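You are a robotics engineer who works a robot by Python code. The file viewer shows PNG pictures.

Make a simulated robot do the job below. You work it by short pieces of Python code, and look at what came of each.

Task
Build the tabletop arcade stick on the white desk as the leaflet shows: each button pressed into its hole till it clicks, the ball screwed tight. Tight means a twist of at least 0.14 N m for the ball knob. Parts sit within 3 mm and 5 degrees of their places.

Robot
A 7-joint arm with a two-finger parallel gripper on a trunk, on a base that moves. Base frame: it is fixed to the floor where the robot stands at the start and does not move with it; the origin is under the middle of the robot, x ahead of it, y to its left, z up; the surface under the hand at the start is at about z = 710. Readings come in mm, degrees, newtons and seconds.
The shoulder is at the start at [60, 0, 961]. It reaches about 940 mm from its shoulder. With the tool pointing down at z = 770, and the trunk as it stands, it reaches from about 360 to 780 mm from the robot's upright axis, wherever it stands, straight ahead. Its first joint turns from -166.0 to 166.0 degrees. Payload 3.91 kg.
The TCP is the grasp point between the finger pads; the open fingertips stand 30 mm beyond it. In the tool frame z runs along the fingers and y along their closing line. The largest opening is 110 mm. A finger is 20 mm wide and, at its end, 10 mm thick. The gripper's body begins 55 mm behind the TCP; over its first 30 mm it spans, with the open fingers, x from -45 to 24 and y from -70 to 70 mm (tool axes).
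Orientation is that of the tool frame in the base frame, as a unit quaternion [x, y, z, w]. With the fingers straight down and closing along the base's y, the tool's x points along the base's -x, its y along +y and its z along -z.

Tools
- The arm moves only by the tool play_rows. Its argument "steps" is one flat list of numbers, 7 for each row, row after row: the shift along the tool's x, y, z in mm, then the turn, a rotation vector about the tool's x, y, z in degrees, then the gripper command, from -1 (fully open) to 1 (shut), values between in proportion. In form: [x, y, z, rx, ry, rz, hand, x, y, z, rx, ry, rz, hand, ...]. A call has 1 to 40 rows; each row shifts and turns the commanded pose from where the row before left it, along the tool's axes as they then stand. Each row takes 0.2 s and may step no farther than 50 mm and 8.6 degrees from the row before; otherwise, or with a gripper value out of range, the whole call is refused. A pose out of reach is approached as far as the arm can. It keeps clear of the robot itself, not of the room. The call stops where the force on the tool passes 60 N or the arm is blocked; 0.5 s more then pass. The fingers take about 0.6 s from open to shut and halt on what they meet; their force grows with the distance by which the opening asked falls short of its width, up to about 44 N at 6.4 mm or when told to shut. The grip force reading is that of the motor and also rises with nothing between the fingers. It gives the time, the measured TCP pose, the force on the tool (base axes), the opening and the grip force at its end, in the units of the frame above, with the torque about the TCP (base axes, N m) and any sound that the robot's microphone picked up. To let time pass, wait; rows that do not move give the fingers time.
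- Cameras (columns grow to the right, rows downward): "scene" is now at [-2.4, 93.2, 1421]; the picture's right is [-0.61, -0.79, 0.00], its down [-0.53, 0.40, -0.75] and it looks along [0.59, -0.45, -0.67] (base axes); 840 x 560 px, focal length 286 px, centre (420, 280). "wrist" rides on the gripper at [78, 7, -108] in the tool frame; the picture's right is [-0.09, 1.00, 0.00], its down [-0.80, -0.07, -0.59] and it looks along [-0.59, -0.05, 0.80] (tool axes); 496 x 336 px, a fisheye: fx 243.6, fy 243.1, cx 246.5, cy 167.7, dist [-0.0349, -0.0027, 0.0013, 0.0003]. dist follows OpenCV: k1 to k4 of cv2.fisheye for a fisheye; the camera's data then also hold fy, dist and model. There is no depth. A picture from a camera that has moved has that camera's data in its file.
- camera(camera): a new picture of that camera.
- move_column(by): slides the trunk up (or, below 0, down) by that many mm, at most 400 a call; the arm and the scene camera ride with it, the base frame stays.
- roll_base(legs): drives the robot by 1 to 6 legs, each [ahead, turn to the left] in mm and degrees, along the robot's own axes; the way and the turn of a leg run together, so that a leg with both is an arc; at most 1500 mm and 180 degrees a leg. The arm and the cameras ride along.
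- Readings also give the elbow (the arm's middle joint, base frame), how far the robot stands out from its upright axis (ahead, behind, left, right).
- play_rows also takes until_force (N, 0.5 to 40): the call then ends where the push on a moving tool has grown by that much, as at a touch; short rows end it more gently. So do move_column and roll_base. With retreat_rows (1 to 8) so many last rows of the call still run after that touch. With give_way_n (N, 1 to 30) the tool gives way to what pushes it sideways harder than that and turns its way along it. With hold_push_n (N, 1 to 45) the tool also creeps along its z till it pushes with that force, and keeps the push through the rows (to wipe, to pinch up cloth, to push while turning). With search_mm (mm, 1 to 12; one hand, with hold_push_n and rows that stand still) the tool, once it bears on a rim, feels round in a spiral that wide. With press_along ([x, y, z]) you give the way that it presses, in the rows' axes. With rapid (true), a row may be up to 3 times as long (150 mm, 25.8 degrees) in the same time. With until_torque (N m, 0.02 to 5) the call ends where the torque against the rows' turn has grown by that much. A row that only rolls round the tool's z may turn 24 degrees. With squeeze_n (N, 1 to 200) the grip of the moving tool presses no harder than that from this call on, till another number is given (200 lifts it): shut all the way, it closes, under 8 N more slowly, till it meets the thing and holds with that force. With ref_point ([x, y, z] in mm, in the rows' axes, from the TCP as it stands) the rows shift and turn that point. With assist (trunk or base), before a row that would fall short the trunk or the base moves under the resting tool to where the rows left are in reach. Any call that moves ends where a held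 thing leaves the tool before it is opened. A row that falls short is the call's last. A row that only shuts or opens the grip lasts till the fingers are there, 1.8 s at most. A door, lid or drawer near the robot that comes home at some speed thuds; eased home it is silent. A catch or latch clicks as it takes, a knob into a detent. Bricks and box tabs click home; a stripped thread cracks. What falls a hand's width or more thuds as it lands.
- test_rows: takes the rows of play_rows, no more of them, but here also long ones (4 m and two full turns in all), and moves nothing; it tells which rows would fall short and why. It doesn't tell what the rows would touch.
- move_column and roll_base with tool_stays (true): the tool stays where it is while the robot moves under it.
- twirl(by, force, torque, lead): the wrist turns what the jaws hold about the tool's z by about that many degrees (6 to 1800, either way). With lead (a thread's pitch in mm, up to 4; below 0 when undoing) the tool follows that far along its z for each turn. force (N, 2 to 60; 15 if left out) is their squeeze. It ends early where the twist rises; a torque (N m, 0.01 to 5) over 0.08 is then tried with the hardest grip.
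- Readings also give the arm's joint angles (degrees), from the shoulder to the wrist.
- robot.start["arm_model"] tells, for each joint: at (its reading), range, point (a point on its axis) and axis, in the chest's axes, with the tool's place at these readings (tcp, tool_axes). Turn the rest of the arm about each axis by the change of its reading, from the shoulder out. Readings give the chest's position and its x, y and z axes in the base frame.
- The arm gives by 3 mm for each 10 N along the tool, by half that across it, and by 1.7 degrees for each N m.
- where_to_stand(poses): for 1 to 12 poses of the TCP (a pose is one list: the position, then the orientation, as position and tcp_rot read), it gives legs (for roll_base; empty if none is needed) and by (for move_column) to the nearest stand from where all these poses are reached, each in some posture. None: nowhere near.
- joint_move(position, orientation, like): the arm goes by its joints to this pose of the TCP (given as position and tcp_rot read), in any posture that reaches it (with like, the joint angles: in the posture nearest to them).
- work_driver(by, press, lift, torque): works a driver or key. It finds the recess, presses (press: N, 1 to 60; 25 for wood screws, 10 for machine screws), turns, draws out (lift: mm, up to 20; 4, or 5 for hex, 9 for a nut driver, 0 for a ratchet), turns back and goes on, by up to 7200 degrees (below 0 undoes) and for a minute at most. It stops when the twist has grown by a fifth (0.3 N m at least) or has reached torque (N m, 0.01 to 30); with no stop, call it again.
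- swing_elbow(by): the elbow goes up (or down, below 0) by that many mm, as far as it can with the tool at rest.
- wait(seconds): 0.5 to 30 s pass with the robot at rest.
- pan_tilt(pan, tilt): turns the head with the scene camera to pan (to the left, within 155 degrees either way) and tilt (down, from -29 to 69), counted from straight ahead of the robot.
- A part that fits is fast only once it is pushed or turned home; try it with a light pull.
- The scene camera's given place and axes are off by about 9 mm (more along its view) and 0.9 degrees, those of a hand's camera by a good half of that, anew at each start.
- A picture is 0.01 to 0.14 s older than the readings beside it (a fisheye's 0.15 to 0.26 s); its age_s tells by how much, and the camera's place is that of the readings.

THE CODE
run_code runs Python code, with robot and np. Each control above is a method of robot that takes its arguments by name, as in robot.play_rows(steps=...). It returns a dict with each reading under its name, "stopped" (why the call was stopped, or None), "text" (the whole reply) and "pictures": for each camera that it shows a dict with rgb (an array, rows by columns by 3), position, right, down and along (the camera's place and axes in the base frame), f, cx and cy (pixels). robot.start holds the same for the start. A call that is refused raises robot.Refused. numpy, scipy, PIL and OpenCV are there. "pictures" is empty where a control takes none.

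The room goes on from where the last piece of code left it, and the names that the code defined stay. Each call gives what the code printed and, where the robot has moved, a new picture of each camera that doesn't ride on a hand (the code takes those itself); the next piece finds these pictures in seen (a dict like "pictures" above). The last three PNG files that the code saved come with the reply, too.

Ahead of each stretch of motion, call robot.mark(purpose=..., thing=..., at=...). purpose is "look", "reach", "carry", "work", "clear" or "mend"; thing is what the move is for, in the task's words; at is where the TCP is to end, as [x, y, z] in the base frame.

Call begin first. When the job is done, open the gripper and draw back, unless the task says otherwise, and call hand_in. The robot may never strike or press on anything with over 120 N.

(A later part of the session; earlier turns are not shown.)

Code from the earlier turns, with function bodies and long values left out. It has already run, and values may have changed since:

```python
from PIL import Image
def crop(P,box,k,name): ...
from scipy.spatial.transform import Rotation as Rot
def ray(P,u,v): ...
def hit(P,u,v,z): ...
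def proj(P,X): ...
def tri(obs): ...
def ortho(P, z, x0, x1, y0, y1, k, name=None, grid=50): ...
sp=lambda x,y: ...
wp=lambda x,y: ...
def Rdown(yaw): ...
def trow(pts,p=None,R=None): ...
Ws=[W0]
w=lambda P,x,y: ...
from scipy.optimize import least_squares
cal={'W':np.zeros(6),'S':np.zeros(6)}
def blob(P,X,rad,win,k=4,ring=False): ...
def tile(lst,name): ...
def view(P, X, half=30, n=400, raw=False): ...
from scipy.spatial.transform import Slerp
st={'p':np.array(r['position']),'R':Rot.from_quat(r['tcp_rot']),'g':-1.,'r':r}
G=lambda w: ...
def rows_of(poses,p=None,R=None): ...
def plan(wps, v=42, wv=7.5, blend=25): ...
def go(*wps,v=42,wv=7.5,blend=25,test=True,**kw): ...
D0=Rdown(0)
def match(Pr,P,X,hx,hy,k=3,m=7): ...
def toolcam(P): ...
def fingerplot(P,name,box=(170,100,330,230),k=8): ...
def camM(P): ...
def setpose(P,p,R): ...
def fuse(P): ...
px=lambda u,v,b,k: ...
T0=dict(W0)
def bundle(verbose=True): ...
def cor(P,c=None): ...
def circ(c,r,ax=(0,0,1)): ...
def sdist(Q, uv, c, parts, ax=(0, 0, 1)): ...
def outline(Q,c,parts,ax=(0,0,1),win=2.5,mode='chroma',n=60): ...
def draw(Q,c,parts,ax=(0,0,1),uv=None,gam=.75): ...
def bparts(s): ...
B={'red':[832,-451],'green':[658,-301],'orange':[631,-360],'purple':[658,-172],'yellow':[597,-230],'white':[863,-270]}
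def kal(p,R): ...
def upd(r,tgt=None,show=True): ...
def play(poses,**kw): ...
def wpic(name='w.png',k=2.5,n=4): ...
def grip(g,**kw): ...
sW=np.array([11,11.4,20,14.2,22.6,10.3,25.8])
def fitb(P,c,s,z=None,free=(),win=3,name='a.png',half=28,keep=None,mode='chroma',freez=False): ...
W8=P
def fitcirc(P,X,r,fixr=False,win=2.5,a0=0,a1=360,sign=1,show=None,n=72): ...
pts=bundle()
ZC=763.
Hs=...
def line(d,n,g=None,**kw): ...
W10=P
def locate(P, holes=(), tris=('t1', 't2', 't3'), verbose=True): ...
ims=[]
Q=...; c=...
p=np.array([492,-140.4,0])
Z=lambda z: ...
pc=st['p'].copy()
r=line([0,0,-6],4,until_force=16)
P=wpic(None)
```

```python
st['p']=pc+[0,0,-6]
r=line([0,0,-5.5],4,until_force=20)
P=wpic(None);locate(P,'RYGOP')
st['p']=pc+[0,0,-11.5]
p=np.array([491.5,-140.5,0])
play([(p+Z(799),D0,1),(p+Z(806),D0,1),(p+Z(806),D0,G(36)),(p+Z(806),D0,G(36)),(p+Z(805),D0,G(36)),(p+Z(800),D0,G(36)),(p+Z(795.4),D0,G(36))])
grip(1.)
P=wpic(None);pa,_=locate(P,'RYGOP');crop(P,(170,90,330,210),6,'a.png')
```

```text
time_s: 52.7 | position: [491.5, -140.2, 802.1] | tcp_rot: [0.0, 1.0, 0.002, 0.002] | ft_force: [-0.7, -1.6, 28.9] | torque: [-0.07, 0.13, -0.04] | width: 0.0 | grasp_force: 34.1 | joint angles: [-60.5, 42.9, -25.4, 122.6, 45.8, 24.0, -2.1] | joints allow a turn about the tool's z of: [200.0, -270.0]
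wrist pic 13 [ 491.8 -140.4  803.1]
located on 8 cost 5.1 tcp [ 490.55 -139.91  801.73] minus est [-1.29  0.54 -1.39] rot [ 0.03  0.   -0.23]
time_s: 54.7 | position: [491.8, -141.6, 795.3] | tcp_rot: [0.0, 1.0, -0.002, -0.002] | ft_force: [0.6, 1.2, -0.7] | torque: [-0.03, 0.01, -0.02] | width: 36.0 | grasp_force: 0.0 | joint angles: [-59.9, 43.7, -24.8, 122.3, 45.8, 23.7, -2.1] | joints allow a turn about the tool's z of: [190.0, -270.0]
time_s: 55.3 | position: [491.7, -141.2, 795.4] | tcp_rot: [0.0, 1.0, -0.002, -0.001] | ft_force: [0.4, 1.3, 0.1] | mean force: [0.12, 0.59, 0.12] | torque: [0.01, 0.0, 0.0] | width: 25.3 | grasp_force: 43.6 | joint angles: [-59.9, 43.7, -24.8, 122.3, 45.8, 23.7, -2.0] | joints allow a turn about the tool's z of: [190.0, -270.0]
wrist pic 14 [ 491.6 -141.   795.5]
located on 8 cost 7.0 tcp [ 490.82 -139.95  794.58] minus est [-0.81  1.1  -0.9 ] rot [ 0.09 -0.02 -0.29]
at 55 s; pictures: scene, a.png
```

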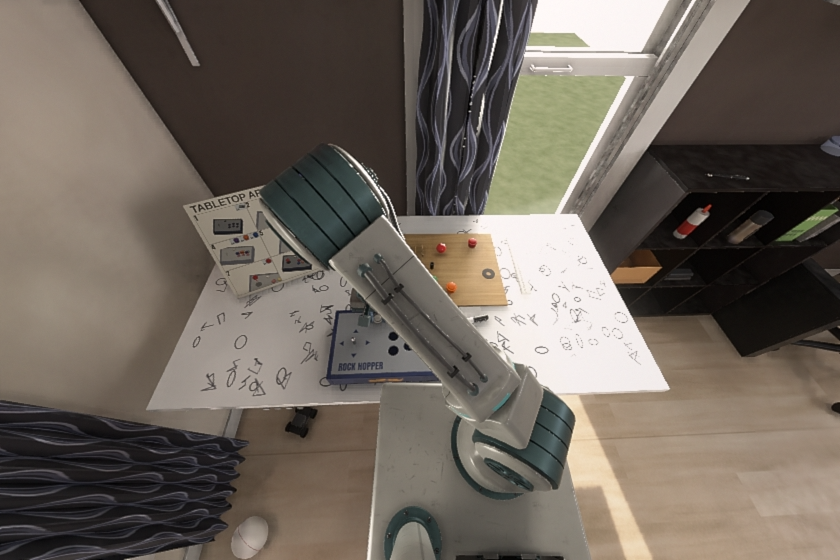

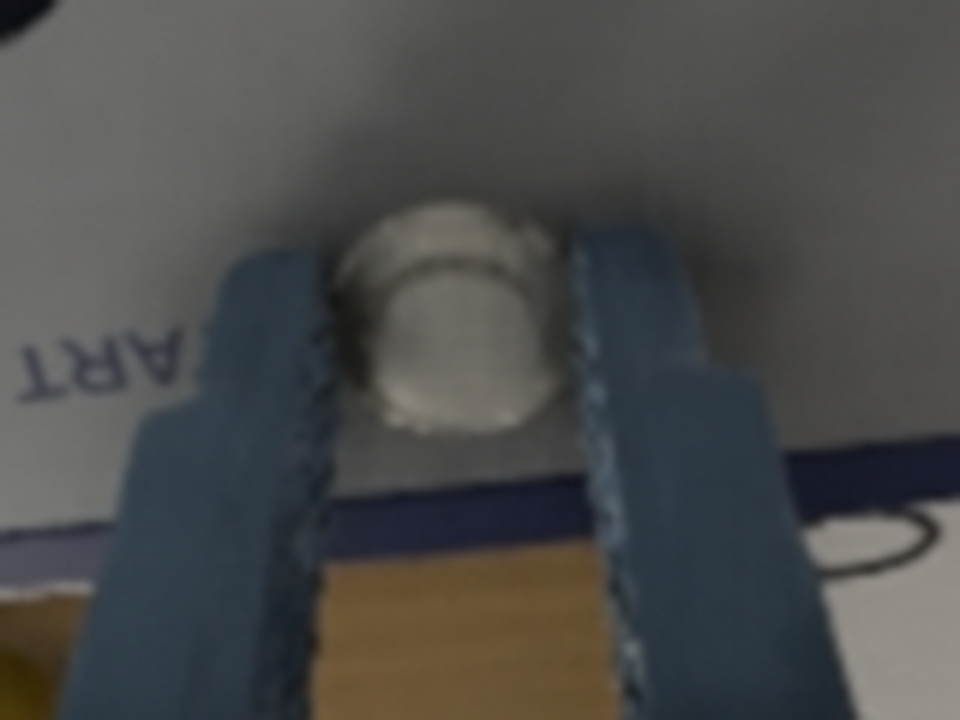

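```python
W14=P
pc=st['p'].copy()
r=line([0,0,3],3,until_force=5)
P=wpic(None);pb,_=locate(P,'RYGOP')
ims=[draw(view(Q,Hs['S']+[0,0,3],22,520),Hs['S']+[0,0,-20],[[(20,14.2)],[(28,9.5)]]) for Q in (W10,W14,P)];tile(ims,'a.png')
```

```text
time_s: 56.5 | position: [491.7, -141.2, 795.4] | tcp_rot: [0.0, 1.0, -0.003, -0.002] | ft_force: [-0.2, -0.2, 0.3] | torque: [-0.02, 0.03, -0.01] | width: 25.3 | grasp_force: 44.2 | joint angles: [-60.0, 43.7, -24.8, 122.3, 45.7, 23.7, -1.9] | joints allow a turn about the tool's z of: [190.0, -270.0] | stopped in row 3: the force on the tool changed by as much as was asked; the commanded pose now lies on the row's line, as far along as the tool got
wrist pic 15 [ 491.7 -141.2  795.7]
located on 8 cost 7.8 tcp [ 490.87 -139.97  794.55] minus est [-0.82  1.24 -1.12] rot [ 0.03 -0.04 -0.26]
at 56 s; pictures: scene, a.png
```

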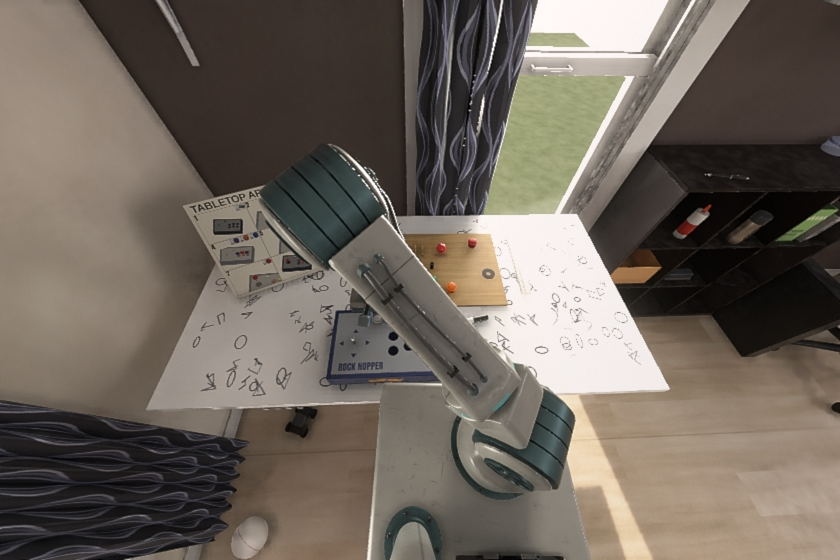

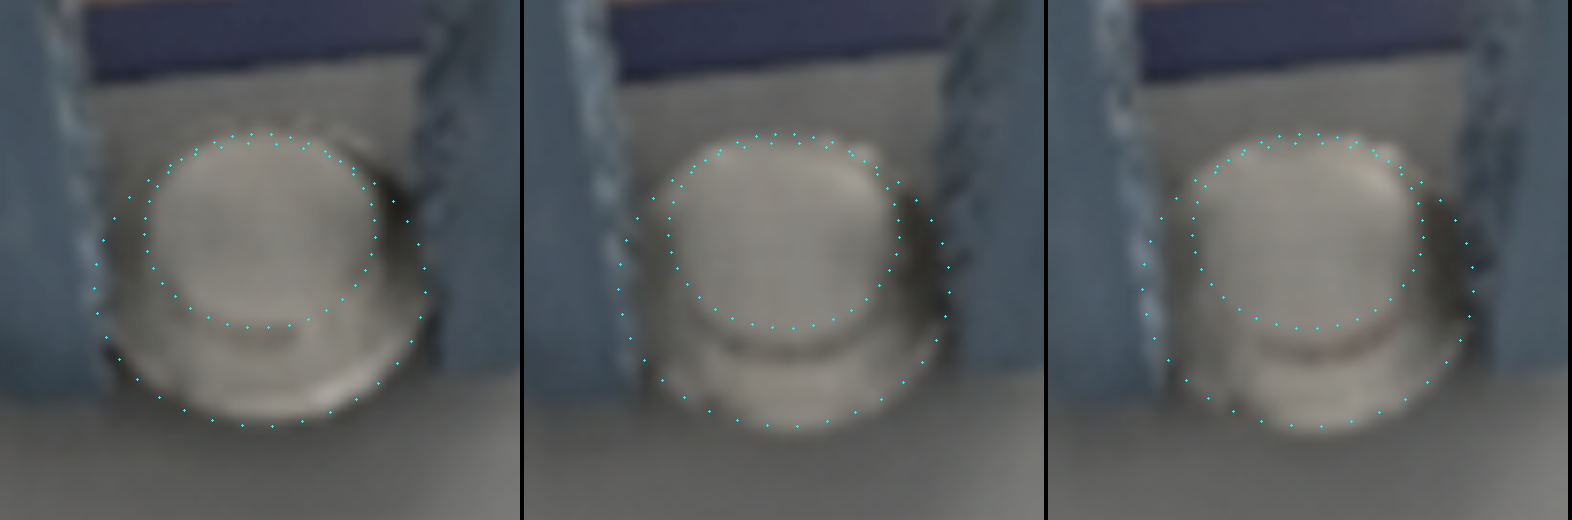

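```python
ZB=717.;sB=np.array([12.8,14,20,16.5,23,13.0,26.5])
def release_go(w,*wps,**kw):
    first=(st['p'].copy(),st['R'],G(w));st['g']=G(w)
    poses=[first]+plan(wps,**kw)
    t=robot.test_rows(steps=rows_of(poses)[:280])['text']
    if not t.startswith('every'): raise Exception(t)
    return poses
def leave(w,thing,nxt,at,*wps,up=14,**kw):
    p=st['p'].copy()
    poses=release_go(w,(p+Z(up),None,None),*wps,**kw)
    robot.mark(purpose='clear',thing=thing,at=[float(x) for x in p]);grip(G(w))
    robot.mark(purpose='reach',thing=nxt,at=[float(x) for x in at]);return play(poses[1:])
c=np.r_[B['red'],0]+[-1,-1,0]
leave(36,'white start button','red button',c+Z(768),([540,-185,822],D0,G(46)),(c+[-25,22,800],D0,G(48)),(c+Z(790),D0,G(48)),blend=14)
P=wpic();X=fitb(P,c,sB)
```

```text
time_s: 57.1 | position: [492.3, -141.7, 795.3] | tcp_rot: [0.0, 1.0, -0.003, -0.002] | ft_force: [0.5, -0.3, 0.6] | mean force: [-0.16, -0.3, 0.32] | torque: [-0.01, 0.0, -0.02] | width: 36.4 | grasp_force: 0.0 | joint angles: [-59.9, 43.7, -24.8, 122.2, 45.6, 23.8, -2.0] | joints allow a turn about the tool's z of: [190.0, -270.0]
time_s: 60.3 | position: [828.6, -453.1, 787.9] | tcp_rot: [0.0, 1.0, 0.002, 0.001] | ft_force: [0.4, -0.1, -0.2] | torque: [0.0, -0.03, -0.02] | width: 48.8 | grasp_force: 0.2 | joint angles: [-10.1, 70.1, -30.6, 61.6, 35.3, 56.6, -22.7] | joints allow a turn about the tool's z of: [200.0, -190.0]
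wrist pic 16 [ 829.2 -452.9  788.3]
fit [ 827.31 -452.31  717.  ] [12.8 14.  20.  16.5 23.  13.  26.5] 44.1 60 rim underside in tool [ 1.99  0.39 51.35]
at 60 s; pictures: scene, w.png, a.png
```

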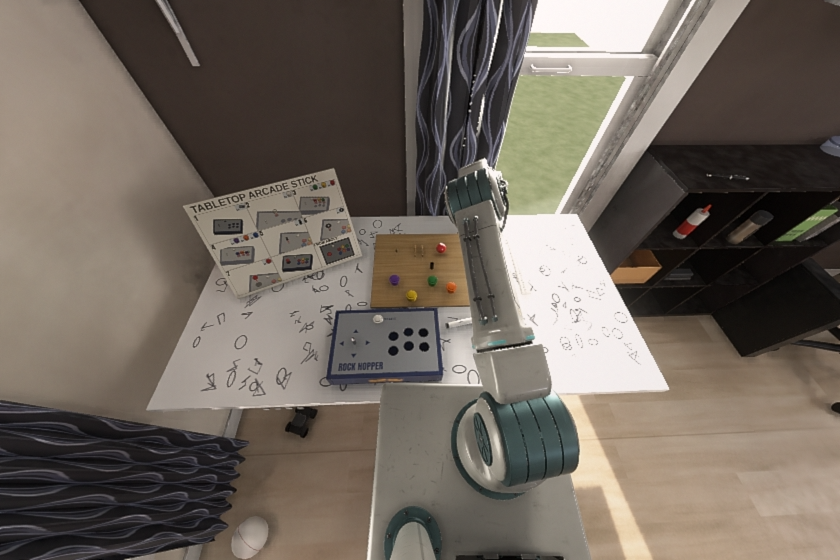

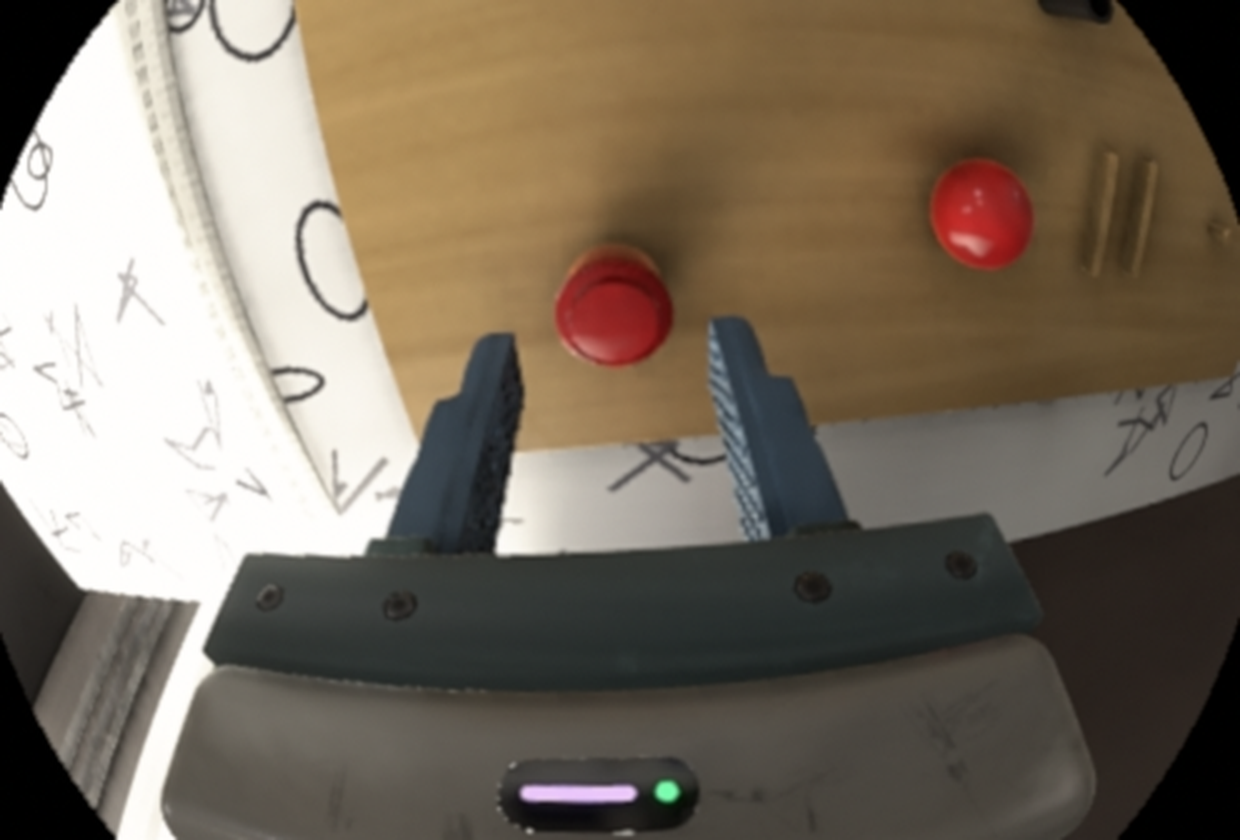

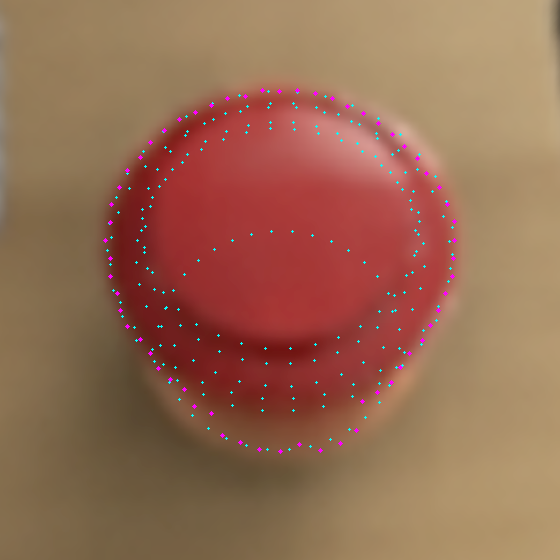

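```python
W16=P
def pick(X,z,R=D0,w=44,tol=2.2):
    go(([X[0],X[1],z],R,G(w)),v=18)
    P=wpic(None);Y=fitb(P,X,sB,name=None);d=Y[:2]-st['p'][:2]
    if np.abs(d).max()>tol or abs(st['p'][2]-z)>1.0:
        play([(np.r_[Y[:2],z],R,G(w-4))]*2)
    grip(1.);P=wpic(None);return P,fitb(P,st['p'],sB)
P,X=pick(X,768.3)
crop(P,(170,90,330,210),6,'b.png')
```

```text
time_s: 61.3 | position: [826.9, -453.6, 769.6] | tcp_rot: [-0.001, 1.0, -0.003, 0.0] | ft_force: [0.0, -0.2, 0.3] | torque: [0.01, -0.01, 0.05] | width: 44.2 | grasp_force: 0.0 | joint angles: [-10.2, 71.6, -30.2, 61.7, 35.3, 54.8, -22.6] | joints allow a turn about the tool's z of: [200.0, -190.0]
wrist pic 17 [ 827.2 -452.9  769.1]
fit [ 825.68 -452.91  716.99] [12.8 14.  20.  16.5 23.  13.  26.5] 81.4 60 rim underside in tool [ 1.47  0.07 32.06]
time_s: 62.0 | position: [826.9, -453.3, 769.4] | tcp_rot: [-0.001, 1.0, -0.003, 0.0] | ft_force: [0.6, 0.6, 0.0] | mean force: [-0.07, 0.2, 0.2] | torque: [-0.01, -0.01, 0.01] | width: 31.6 | grasp_force: 44.1 | joint angles: [-10.2, 71.6, -30.2, 61.7, 35.3, 54.8, -22.5] | joints allow a turn about the tool's z of: [200.0, -190.0]
wrist pic 18 [ 827.1 -453.   769.2]
fit [ 827.06 -452.96  717.  ] [12.8 14.  20.  16.5 23.  13.  26.5] 73.7 60 rim underside in tool [ 0.06  0.14 32.24]
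at 62 s; pictures: scene, a.png, b.png
```

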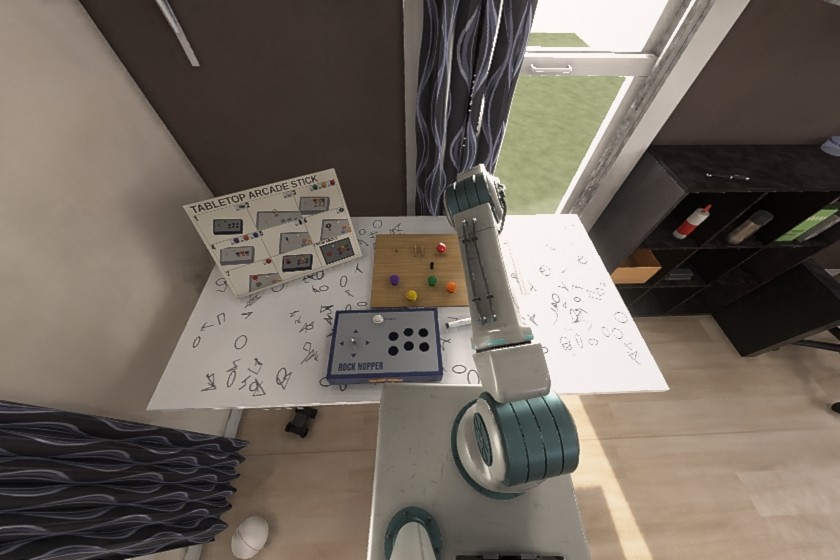

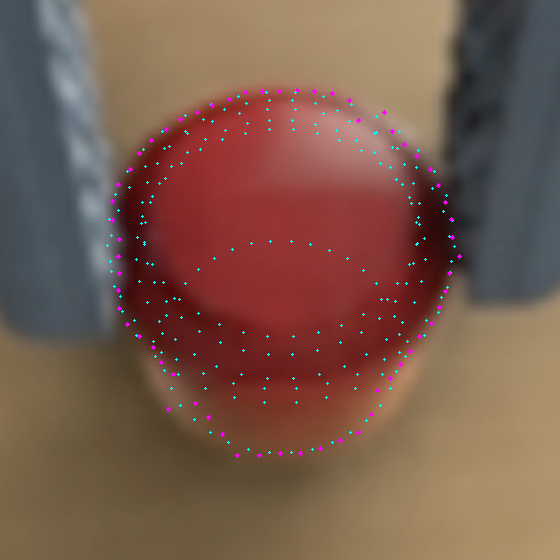

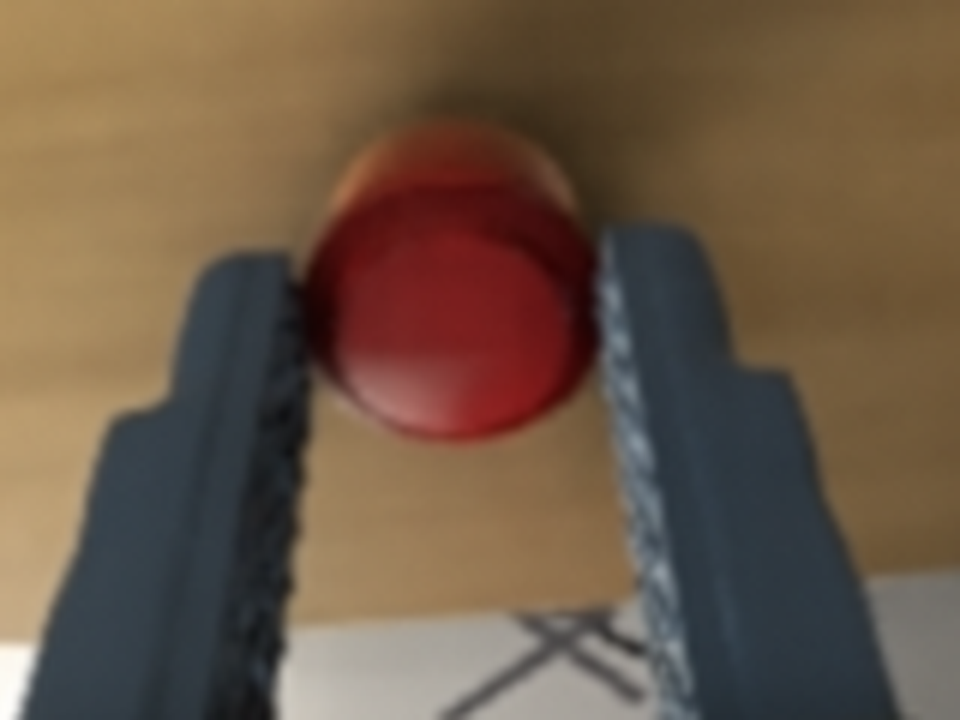

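```python
W18=P
def carry(h,R=D0,z=838,thing=''):
    p=st['p'].copy();t=np.r_[Hs[h][:2]+[0.3,-0.8],0];d=t-p;d[2]=0;d/=np.linalg.norm(d);p0_=np.r_[p[:2],0]
    robot.mark(purpose='carry',thing=thing,at=[float(t[0]),float(t[1]),796.])
    Rm=Slerp([0,1],Rot.concatenate([st['R'],R]))
    L=np.linalg.norm((t-p)[:2])
    return go((p+Z(18),None,1),(p0_+d*min(.3*L,90)+Z(z+2),Rm(.35),1),(t-d*18+Z(z+6),R,1),(t+Z(z),R,1),blend=16)
hb=st['p'][2]-ZB
carry('R',thing='red button')
P=wpic();pl,Rl=locate(P,'YGOPB');ortho(cor(P),ZC,380,500,-260,-120,7,'a.png',10)
print(fitcirc(P,Hs['R'],14.45,a0=100,a1=260))
```

```text
time_s: 65.4 | position: [442.7, -185.7, 840.7] | tcp_rot: [-0.001, 1.0, 0.001, -0.001] | ft_force: [0.0, 0.6, -0.7] | torque: [0.01, 0.01, 0.02] | width: 31.6 | grasp_force: 44.1 | joint angles: [-60.7, 32.1, -25.6, 135.5, 42.8, 20.0, -2.6] | joints allow a turn about the tool's z of: [200.0, -280.0]
wrist pic 19 [ 442.3 -186.   839.9]
located on 8 cost 6.3 tcp [ 443.02 -185.75  838.79] minus est [ 0.76  0.27 -1.1 ] rot [ 0.19  0.   -0.18]
(array([ 441.40140932, -187.53783111,  763.        ]), np.float64(14.408013752121516), 0.04840088379016194)
at 65 s; pictures: scene, w.png, a.png
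```

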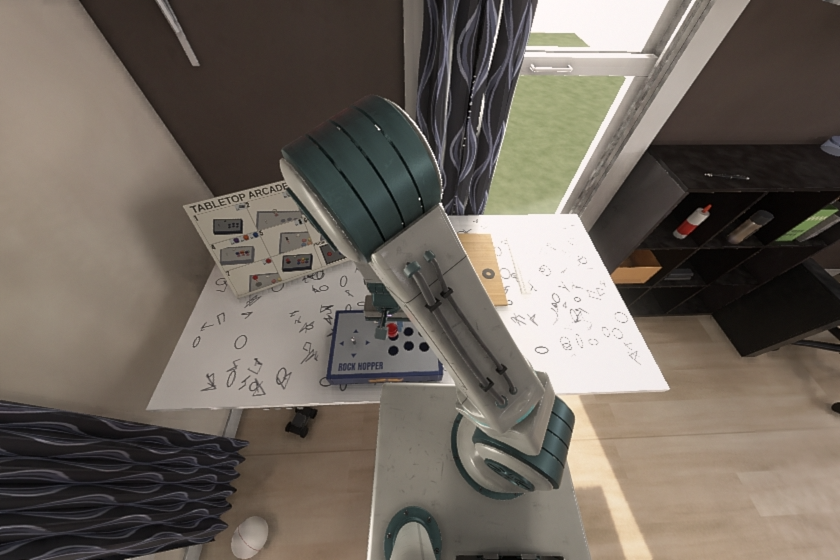

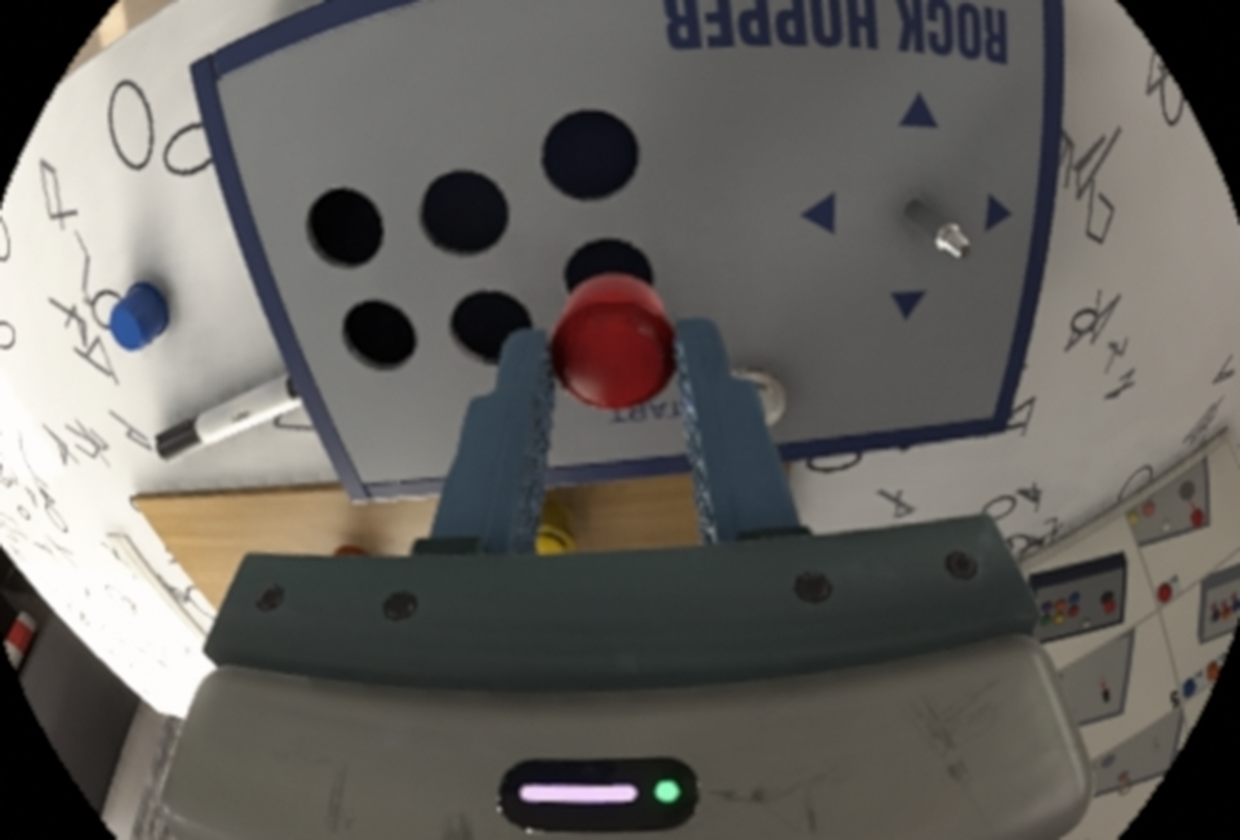

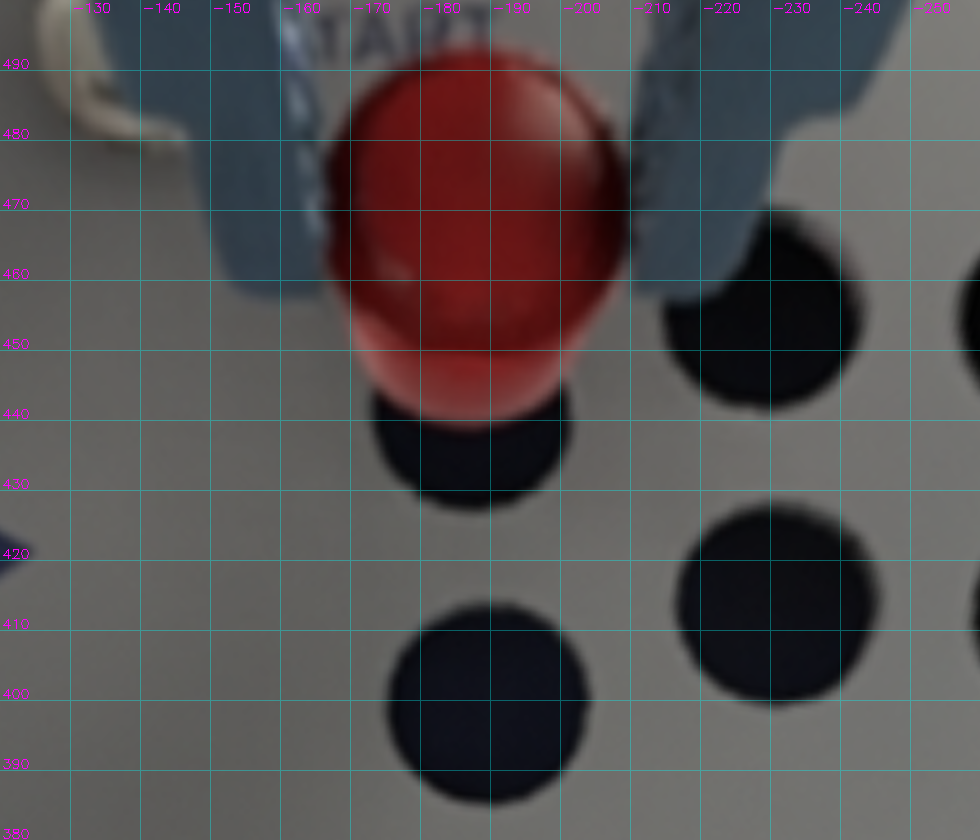

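```python
def offset(P,h,holes,tris=('t1','t2','t3')):
    pl,Rl=locate(P,holes,tris);b=pl+Rl.apply([0,0,hb]);v=cor(P)['position']-b;a=np.degrees(np.arctan2(v[1],v[0]))
    Pm=dict(P);Pm['rgb']=np.repeat(P['rgb'].max(2)[...,None],3,2)
    Y,rr,e=fitcirc(Pm,b,14.2,fixr=True,a0=a-45,a1=a+45,sign=-1,win=3)
    inh=Rl.inv().apply(Y-pl);print('button bottom in tool',inh.round(2),'err',round(e,2));return pl,Rl,inh
def show(P,h):
    ortho(cor(P),ZC,Hs[h][0]-50,Hs[h][0]+50,Hs[h][1]-60,Hs[h][1]+60,7,'a.png',10)
def lower(P,h,holes,R=D0,tris=('t1','t2','t3')):
    global inh
    pl,Rl,inh=offset(P,h,holes,tris);inh[1]=np.clip(inh[1],-.3,.4)
    d=Hs[h]+Z(3.5)-(pl+Rl.apply(inh));print('move',d.round(2))
    go((st['p']+d+st['R'].apply(inh)-R.apply(inh),R,1),v=18)
    P=wpic(None);pl,Rl=locate(P,holes,tris);d=Hs[h]-(pl+Rl.apply(inh));print('left',d.round(2));show(P,h);return P,d
P,d=lower(P,'R','GOPB')
```

```text
located on 7 cost 5.8 tcp [ 443.04 -185.74  838.73] minus est [ 0.78  0.27 -1.16] rot [ 0.18  0.03 -0.18]
button bottom in tool [-2.900e-01  5.000e-02  5.224e+01] err 0.06
move [ -1.44  -1.58 -20.  ]
time_s: 66.4 | position: [441.7, -187.9, 817.8] | tcp_rot: [0.004, 1.0, 0.001, 0.0] | ft_force: [0.3, -0.2, -0.5] | torque: [0.02, 0.0, -0.02] | width: 31.6 | grasp_force: 43.8 | joint angles: [-58.1, 34.9, -22.5, 135.5, 48.1, 17.3, -7.1] | joints allow a turn about the tool's z of: [200.0, -280.0]
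wrist pic 20 [ 441.4 -187.7  819.4]
located on 7 cost 9.7 tcp [ 441.48 -187.52  819.85] minus est [0.04 0.19 0.45] rot [ 0.21  0.07 -0.44]
left [ 0.09  0.22 -4.62]
at 66 s; pictures: scene, a.png
```

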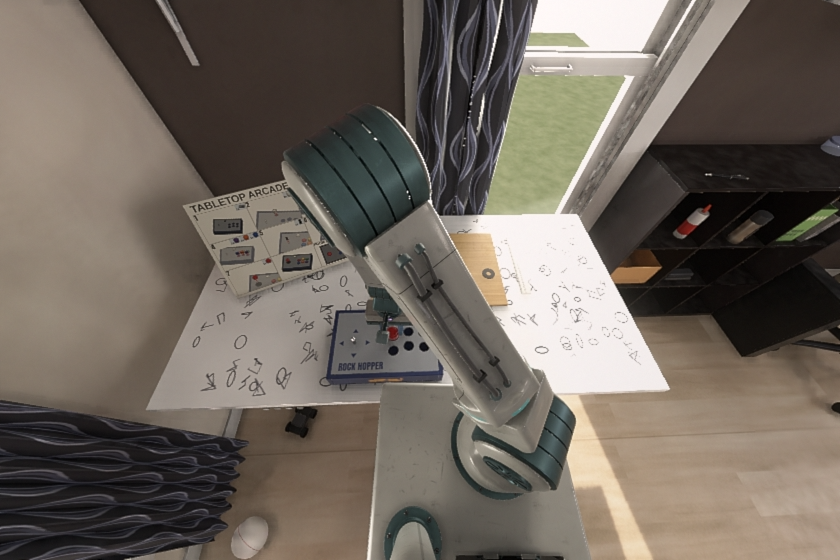

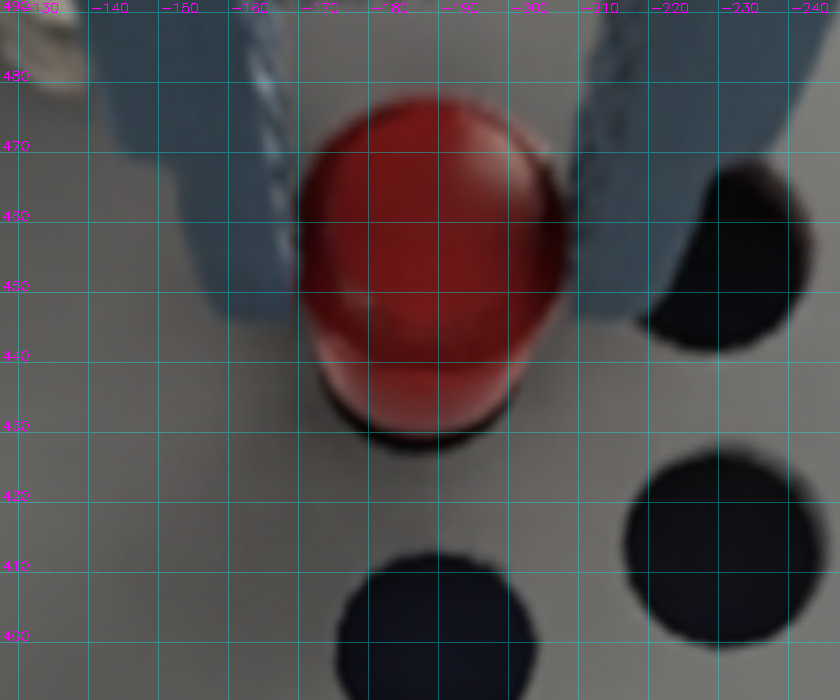

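```python
def press(h,thing,d,holes,tris=('t1','t2','t3')):
    robot.mark(purpose='work',thing=thing,at=[float(st['p'][0]),float(st['p'][1]),796.])
    p=st['p']+[d[0],d[1],0]
    r=play([(p+Z(-1.5),st['R'],1),(p+Z(-6),st['R'],1),(p+Z(-12),st['R'],1)],until_force=7)
    if r['stopped']: return False
    r=line([0,0,788.5-st['p'][2]],6,until_force=16);snap='snap' in r['text'] or 'click' in r['text'];stp=r['stopped']
    P=wpic(None);locate(P,holes,tris);show(P,h)
    if not stp: st['p'][2]=788.5
    if not snap: return False
    z0=r['position'][2]
    if not stp: play([(np.r_[st['p'][:2],z0],st['R'],1)])
    r=line([0,0,4],3,until_force=5+max(0,st['r']['ft_force'][2]))
    P=wpic(None);locate(P,holes,tris);show(P,h)
    return bool(r['stopped'])
print(press('R','red button',d,'GOPB'))
```

```text
time_s: 67.5 | position: [442.7, -189.3, 808.1] | tcp_rot: [0.004, 1.0, 0.001, 0.0] | ft_force: [-0.3, -0.3, -0.3] | torque: [0.0, -0.01, -0.02] | width: 31.6 | grasp_force: 44.3 | joint angles: [-55.5, 36.4, -19.6, 135.2, 49.8, 15.3, -9.1] | joints allow a turn about the tool's z of: [200.0, -280.0]
time_s: 69.4 | position: [442.6, -188.8, 795.3] | tcp_rot: [0.005, 1.0, -0.001, 0.001] | ft_force: [0.5, -0.8, 1.1] | torque: [-0.01, -0.03, 0.02] | width: 31.6 | grasp_force: 44.4 | joint angles: [-53.2, 38.2, -16.9, 134.8, 51.2, 13.2, -10.4] | joints allow a turn about the tool's z of: [200.0, -280.0] | heard: snap | stopped in row 6: the force on the tool changed by as much as was asked; the commanded pose now lies on the row's line, as far along as the tool got
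wrist pic 21 [ 442.2 -188.6  795.8]
located on 7 cost 12.0 tcp [ 442.13 -187.46  794.1 ] minus est [-0.07  1.17 -1.67] rot [ 0.2   0.09 -0.22]
time_s: 70.5 | position: [442.6, -188.6, 795.4] | tcp_rot: [0.005, 1.0, -0.001, 0.001] | ft_force: [1.0, -0.4, -1.5] | torque: [0.01, 0.02, 0.01] | width: 31.6 | grasp_force: 44.3 | joint angles: [-53.1, 38.2, -16.7, 134.8, 51.2, 13.1, -10.5] | joints allow a turn about the tool's z of: [200.0, -280.0] | heard: pop | stopped in row 3: the force on the tool changed by as much as was asked; the commanded pose now lies on the row's line, as far along as the tool got
wrist pic 22 [ 442.2 -188.4  795.8]
located on 7 cost 12.9 tcp [ 442.18 -187.07  794.1 ] minus est [-0.02  1.34 -1.72] rot [ 0.2   0.12 -0.27]
True
at 70 s; pictures: scene, a.png
```

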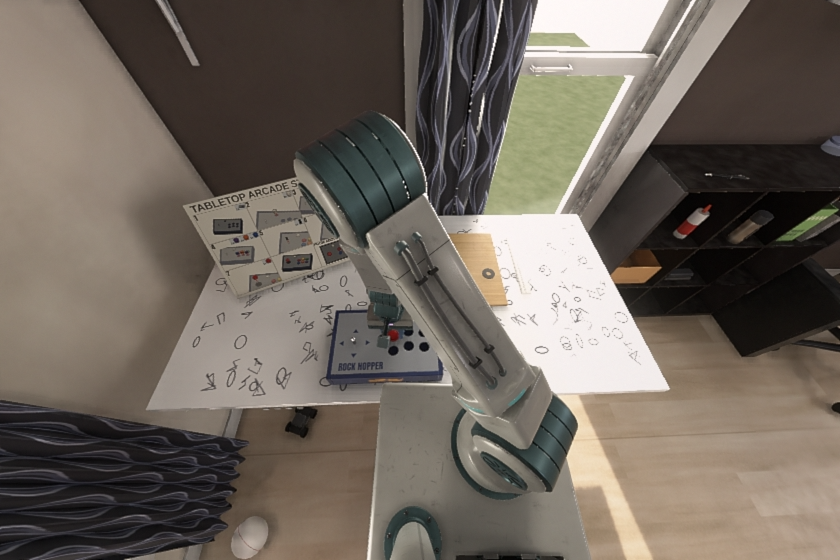

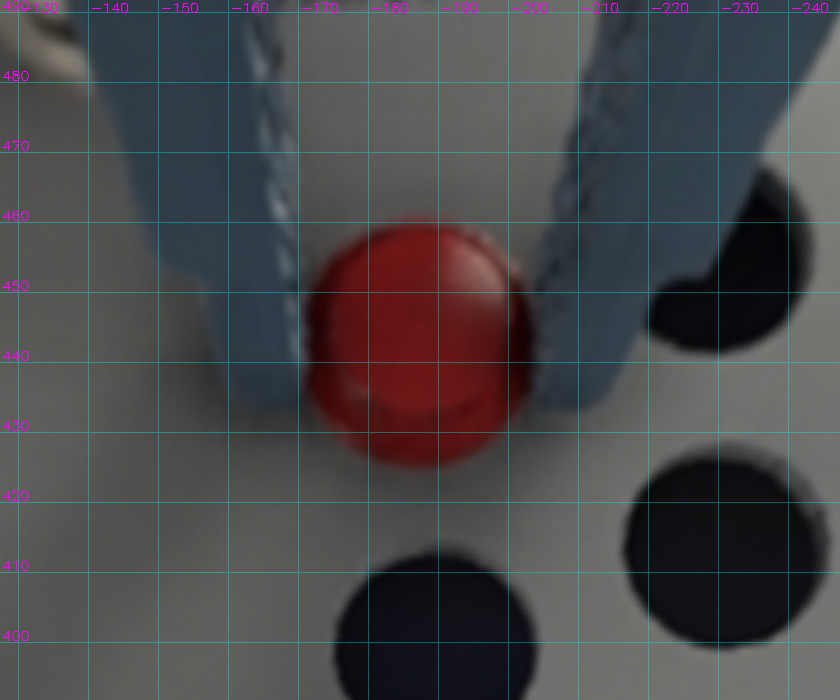

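```python
robot.mark(purpose='mend',thing='red button',at=[442,-188,795.5])
p=st['p'].copy()
go((p+[-.4,.5,23.5],None,1),v=15)
P=wpic(None);pl,Rl=locate(P,'GOPB');d=Hs['R']-(pl+Rl.apply(inh));print(d);offset(P,'R','GOPB')
def press(h,thing,d,holes,tris=('t1','t2','t3'),purpose='work'):
    robot.mark(purpose=purpose,thing=thing,at=[float(st['p'][0]),float(st['p'][1]),796.])
    p=st['p']+[d[0],d[1],0]
    r=play([(p+Z(-1.5),st['R'],1),(p+Z(-6),st['R'],1),(p+Z(-12),st['R'],1)],until_force=7)
    if r['stopped']: return 'rim'
    r=line([0,0,787.5-st['p'][2]],6,until_force=16);snap='snap' in r['text'] or 'click' in r['text'];stp=r['stopped']
    P=wpic(None);locate(P,holes,tris);show(P,h)
    if not stp: st['p'][2]=787.5
    if not snap: return 'no snap'
    if not stp: play([(np.r_[st['p'][:2],r['position'][2]],st['R'],1)])
    return pull(h,holes,tris)
def pull(h,holes,tris):
    p=st['p'].copy()
    r=play([(p+Z(.5),st['R'],1)]+[(p+Z(1.0),st['R'],1)]*3)
    q=st['p'].copy();P=wpic(None);locate(P,holes,tris);show(P,h);st['p'][2]=p[2]+1
    return 'pop' if 'pop' in r['text'] else 'pulled'
print(press('R','red button',d,'GOPB',purpose='mend'))
```

```text
time_s: 71.7 | position: [441.7, -188.0, 818.5] | tcp_rot: [0.005, 1.0, -0.001, 0.001] | ft_force: [0.5, -1.3, 0.9] | torque: [-0.01, 0.03, 0.01] | width: 31.6 | grasp_force: 43.8 | joint angles: [-58.0, 35.0, -22.2, 135.5, 47.6, 17.0, -6.5] | joints allow a turn about the tool's z of: [200.0, -280.0]
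wrist pic 23 [ 441.5 -187.9  818.9]
located on 6 cost 9.6 tcp [ 441.13 -187.01  816.45] minus est [-0.39  0.9  -2.49] rot [ 0.18  0.15 -0.31]
[ 0.48677742 -0.17864586 -1.20876206]
located on 6 cost 9.6 tcp [ 441.13 -187.01  816.45] minus est [-0.39  0.9  -2.49] rot [ 0.18  0.15 -0.31]
button bottom in tool [-0.87  0.1  52.24] err 0.09
time_s: 72.7 | position: [442.7, -187.6, 805.7] | tcp_rot: [0.005, 1.0, -0.001, 0.001] | ft_force: [-0.1, 0.0, -0.3] | torque: [-0.01, 0.01, 0.02] | width: 31.6 | grasp_force: 43.9 | joint angles: [-55.5, 36.7, -19.4, 135.1, 49.3, 15.1, -8.2] | joints allow a turn about the tool's z of: [200.0, -280.0]
time_s: 74.5 | position: [441.8, -188.8, 795.0] | tcp_rot: [0.005, 1.0, -0.002, 0.001] | ft_force: [-0.2, -4.5, 1.3] | torque: [-0.01, 0.0, -0.02] | width: 31.6 | grasp_force: 44.5 | joint angles: [-53.2, 38.2, -16.8, 134.7, 50.5, 13.1, -9.6] | joints allow a turn about the tool's z of: [200.0, -280.0] | heard: snap | stopped in row 6: the force on the tool changed by as much as was asked; the commanded pose now lies on the row's line, as far along as the tool got
wrist pic 24 [ 442.1 -188.6  795.2]
located on 6 cost 9.8 tcp [ 442.02 -187.46  794.14] minus est [-0.05  1.15 -1.08] rot [ 0.16  0.08 -0.27]
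time_s: 75.4 | position: [441.8, -188.8, 795.0] | tcp_rot: [0.005, 1.0, -0.002, 0.002] | ft_force: [3.4, -3.3, 1.1] | mean force: [2.87, -3.57, 0.87] | torque: [-0.03, -0.06, 0.0] | width: 31.6 | grasp_force: 43.7 | joint angles: [-53.1, 38.2, -16.6, 134.8, 50.6, 12.9, -9.7] | joints allow a turn about the tool's z of: [200.0, -280.0]
wrist pic 25 [ 442.1 -188.6  795.7]
located on 6 cost 9.5 tcp [ 442.02 -187.47  794.14] minus est [-0.05  1.14 -1.53] rot [ 0.16  0.07 -0.31]
pulled
at 75 s; pictures: scene, a.png
```

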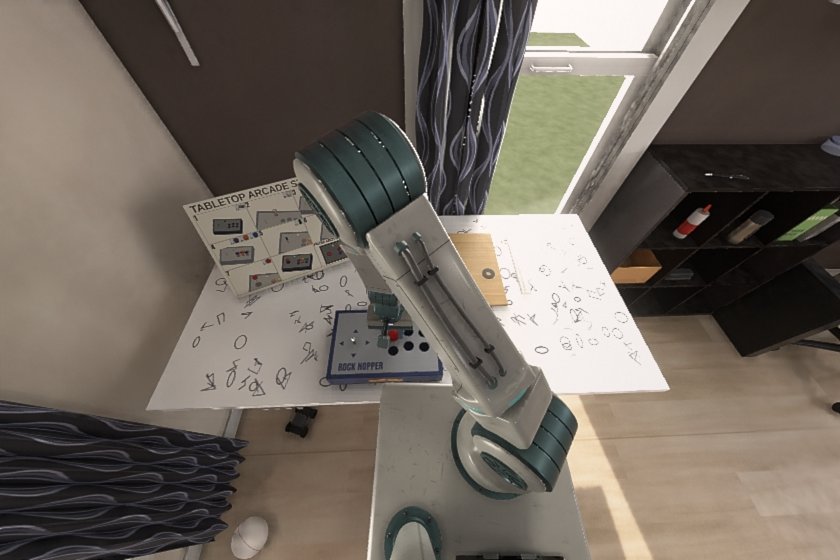

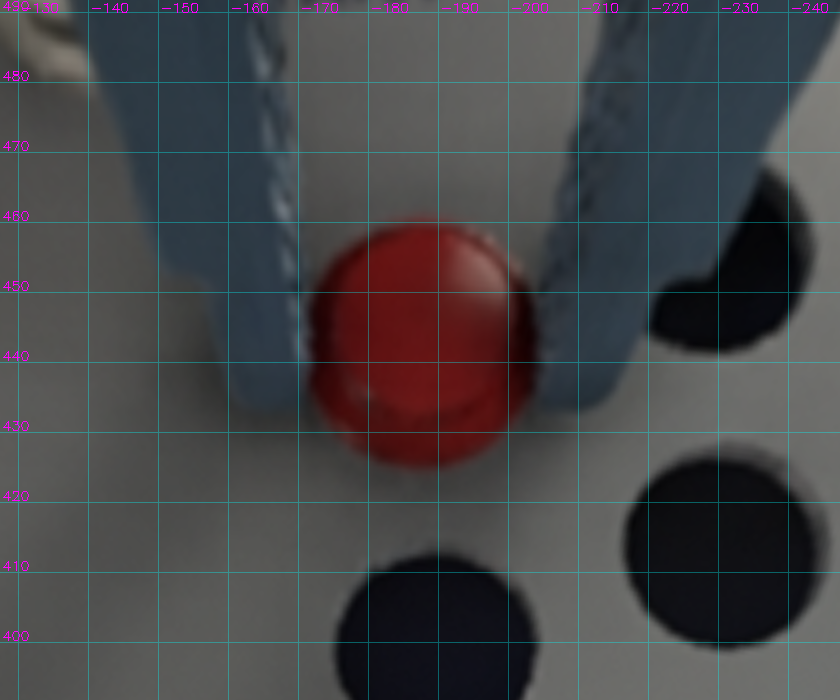

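```python
p=st['p'].copy()
r=play([(p+Z(.5),st['R'],1)]+[(p+Z(1.0),st['R'],1)]*3);st['p'][2]=p[2]+1
sB=np.array([13.3,14.2,21.5,16.6,24.5,13.0,29]);ZG=769.8
if 'pop' not in r['text']:
    c=np.r_[B['green'],0]+[-1,-.5,0]
    leave(42,'red button','green button',c+Z(ZG),([485,-212,822],D0,G(46)),(c+[-25,14,806],D0,G(48)),(c+Z(792),D0,G(48)),blend=12)
    P=wpic();X=fitb(P,c,sB)
```

```text
time_s: 76.3 | position: [441.8, -188.9, 795.0] | tcp_rot: [0.005, 1.0, -0.002, 0.002] | ft_force: [1.6, -1.4, -6.5] | mean force: [2.94, -1.86, -6.39] | torque: [-0.03, -0.03, -0.01] | width: 31.6 | grasp_force: 44.0 | joint angles: [-53.0, 38.1, -16.5, 134.9, 50.6, 12.8, -9.8] | joints allow a turn about the tool's z of: [200.0, -280.0]
time_s: 77.3 | position: [441.8, -188.7, 794.9] | tcp_rot: [0.004, 1.0, -0.002, 0.001] | ft_force: [0.1, 0.0, -0.6] | mean force: [0.35, -0.34, 0.31] | torque: [-0.02, 0.0, 0.0] | width: 41.6 | grasp_force: 0.0 | joint angles: [-52.9, 38.2, -16.5, 134.8, 50.6, 12.9, -9.8] | joints allow a turn about the tool's z of: [200.0, -280.0]
time_s: 79.5 | position: [654.2, -301.8, 791.2] | tcp_rot: [-0.003, 1.0, 0.001, -0.002] | ft_force: [1.3, -0.3, 0.0] | torque: [0.01, 0.04, -0.03] | width: 48.6 | grasp_force: 0.1 | joint angles: [-31.3, 50.5, -25.9, 106.0, 38.9, 32.9, -20.5] | joints allow a turn about the tool's z of: [210.0, -230.0]
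wrist pic 26 [ 654.5 -301.9  791.5]
fit [ 655.19 -303.88  716.99] [13.3 14.2 21.5 16.6 24.5 13.  29. ] 69.2 60 rim underside in tool [-0.8  -2.11 53.  ]
at 80 s; pictures: scene, w.png, a.png
```

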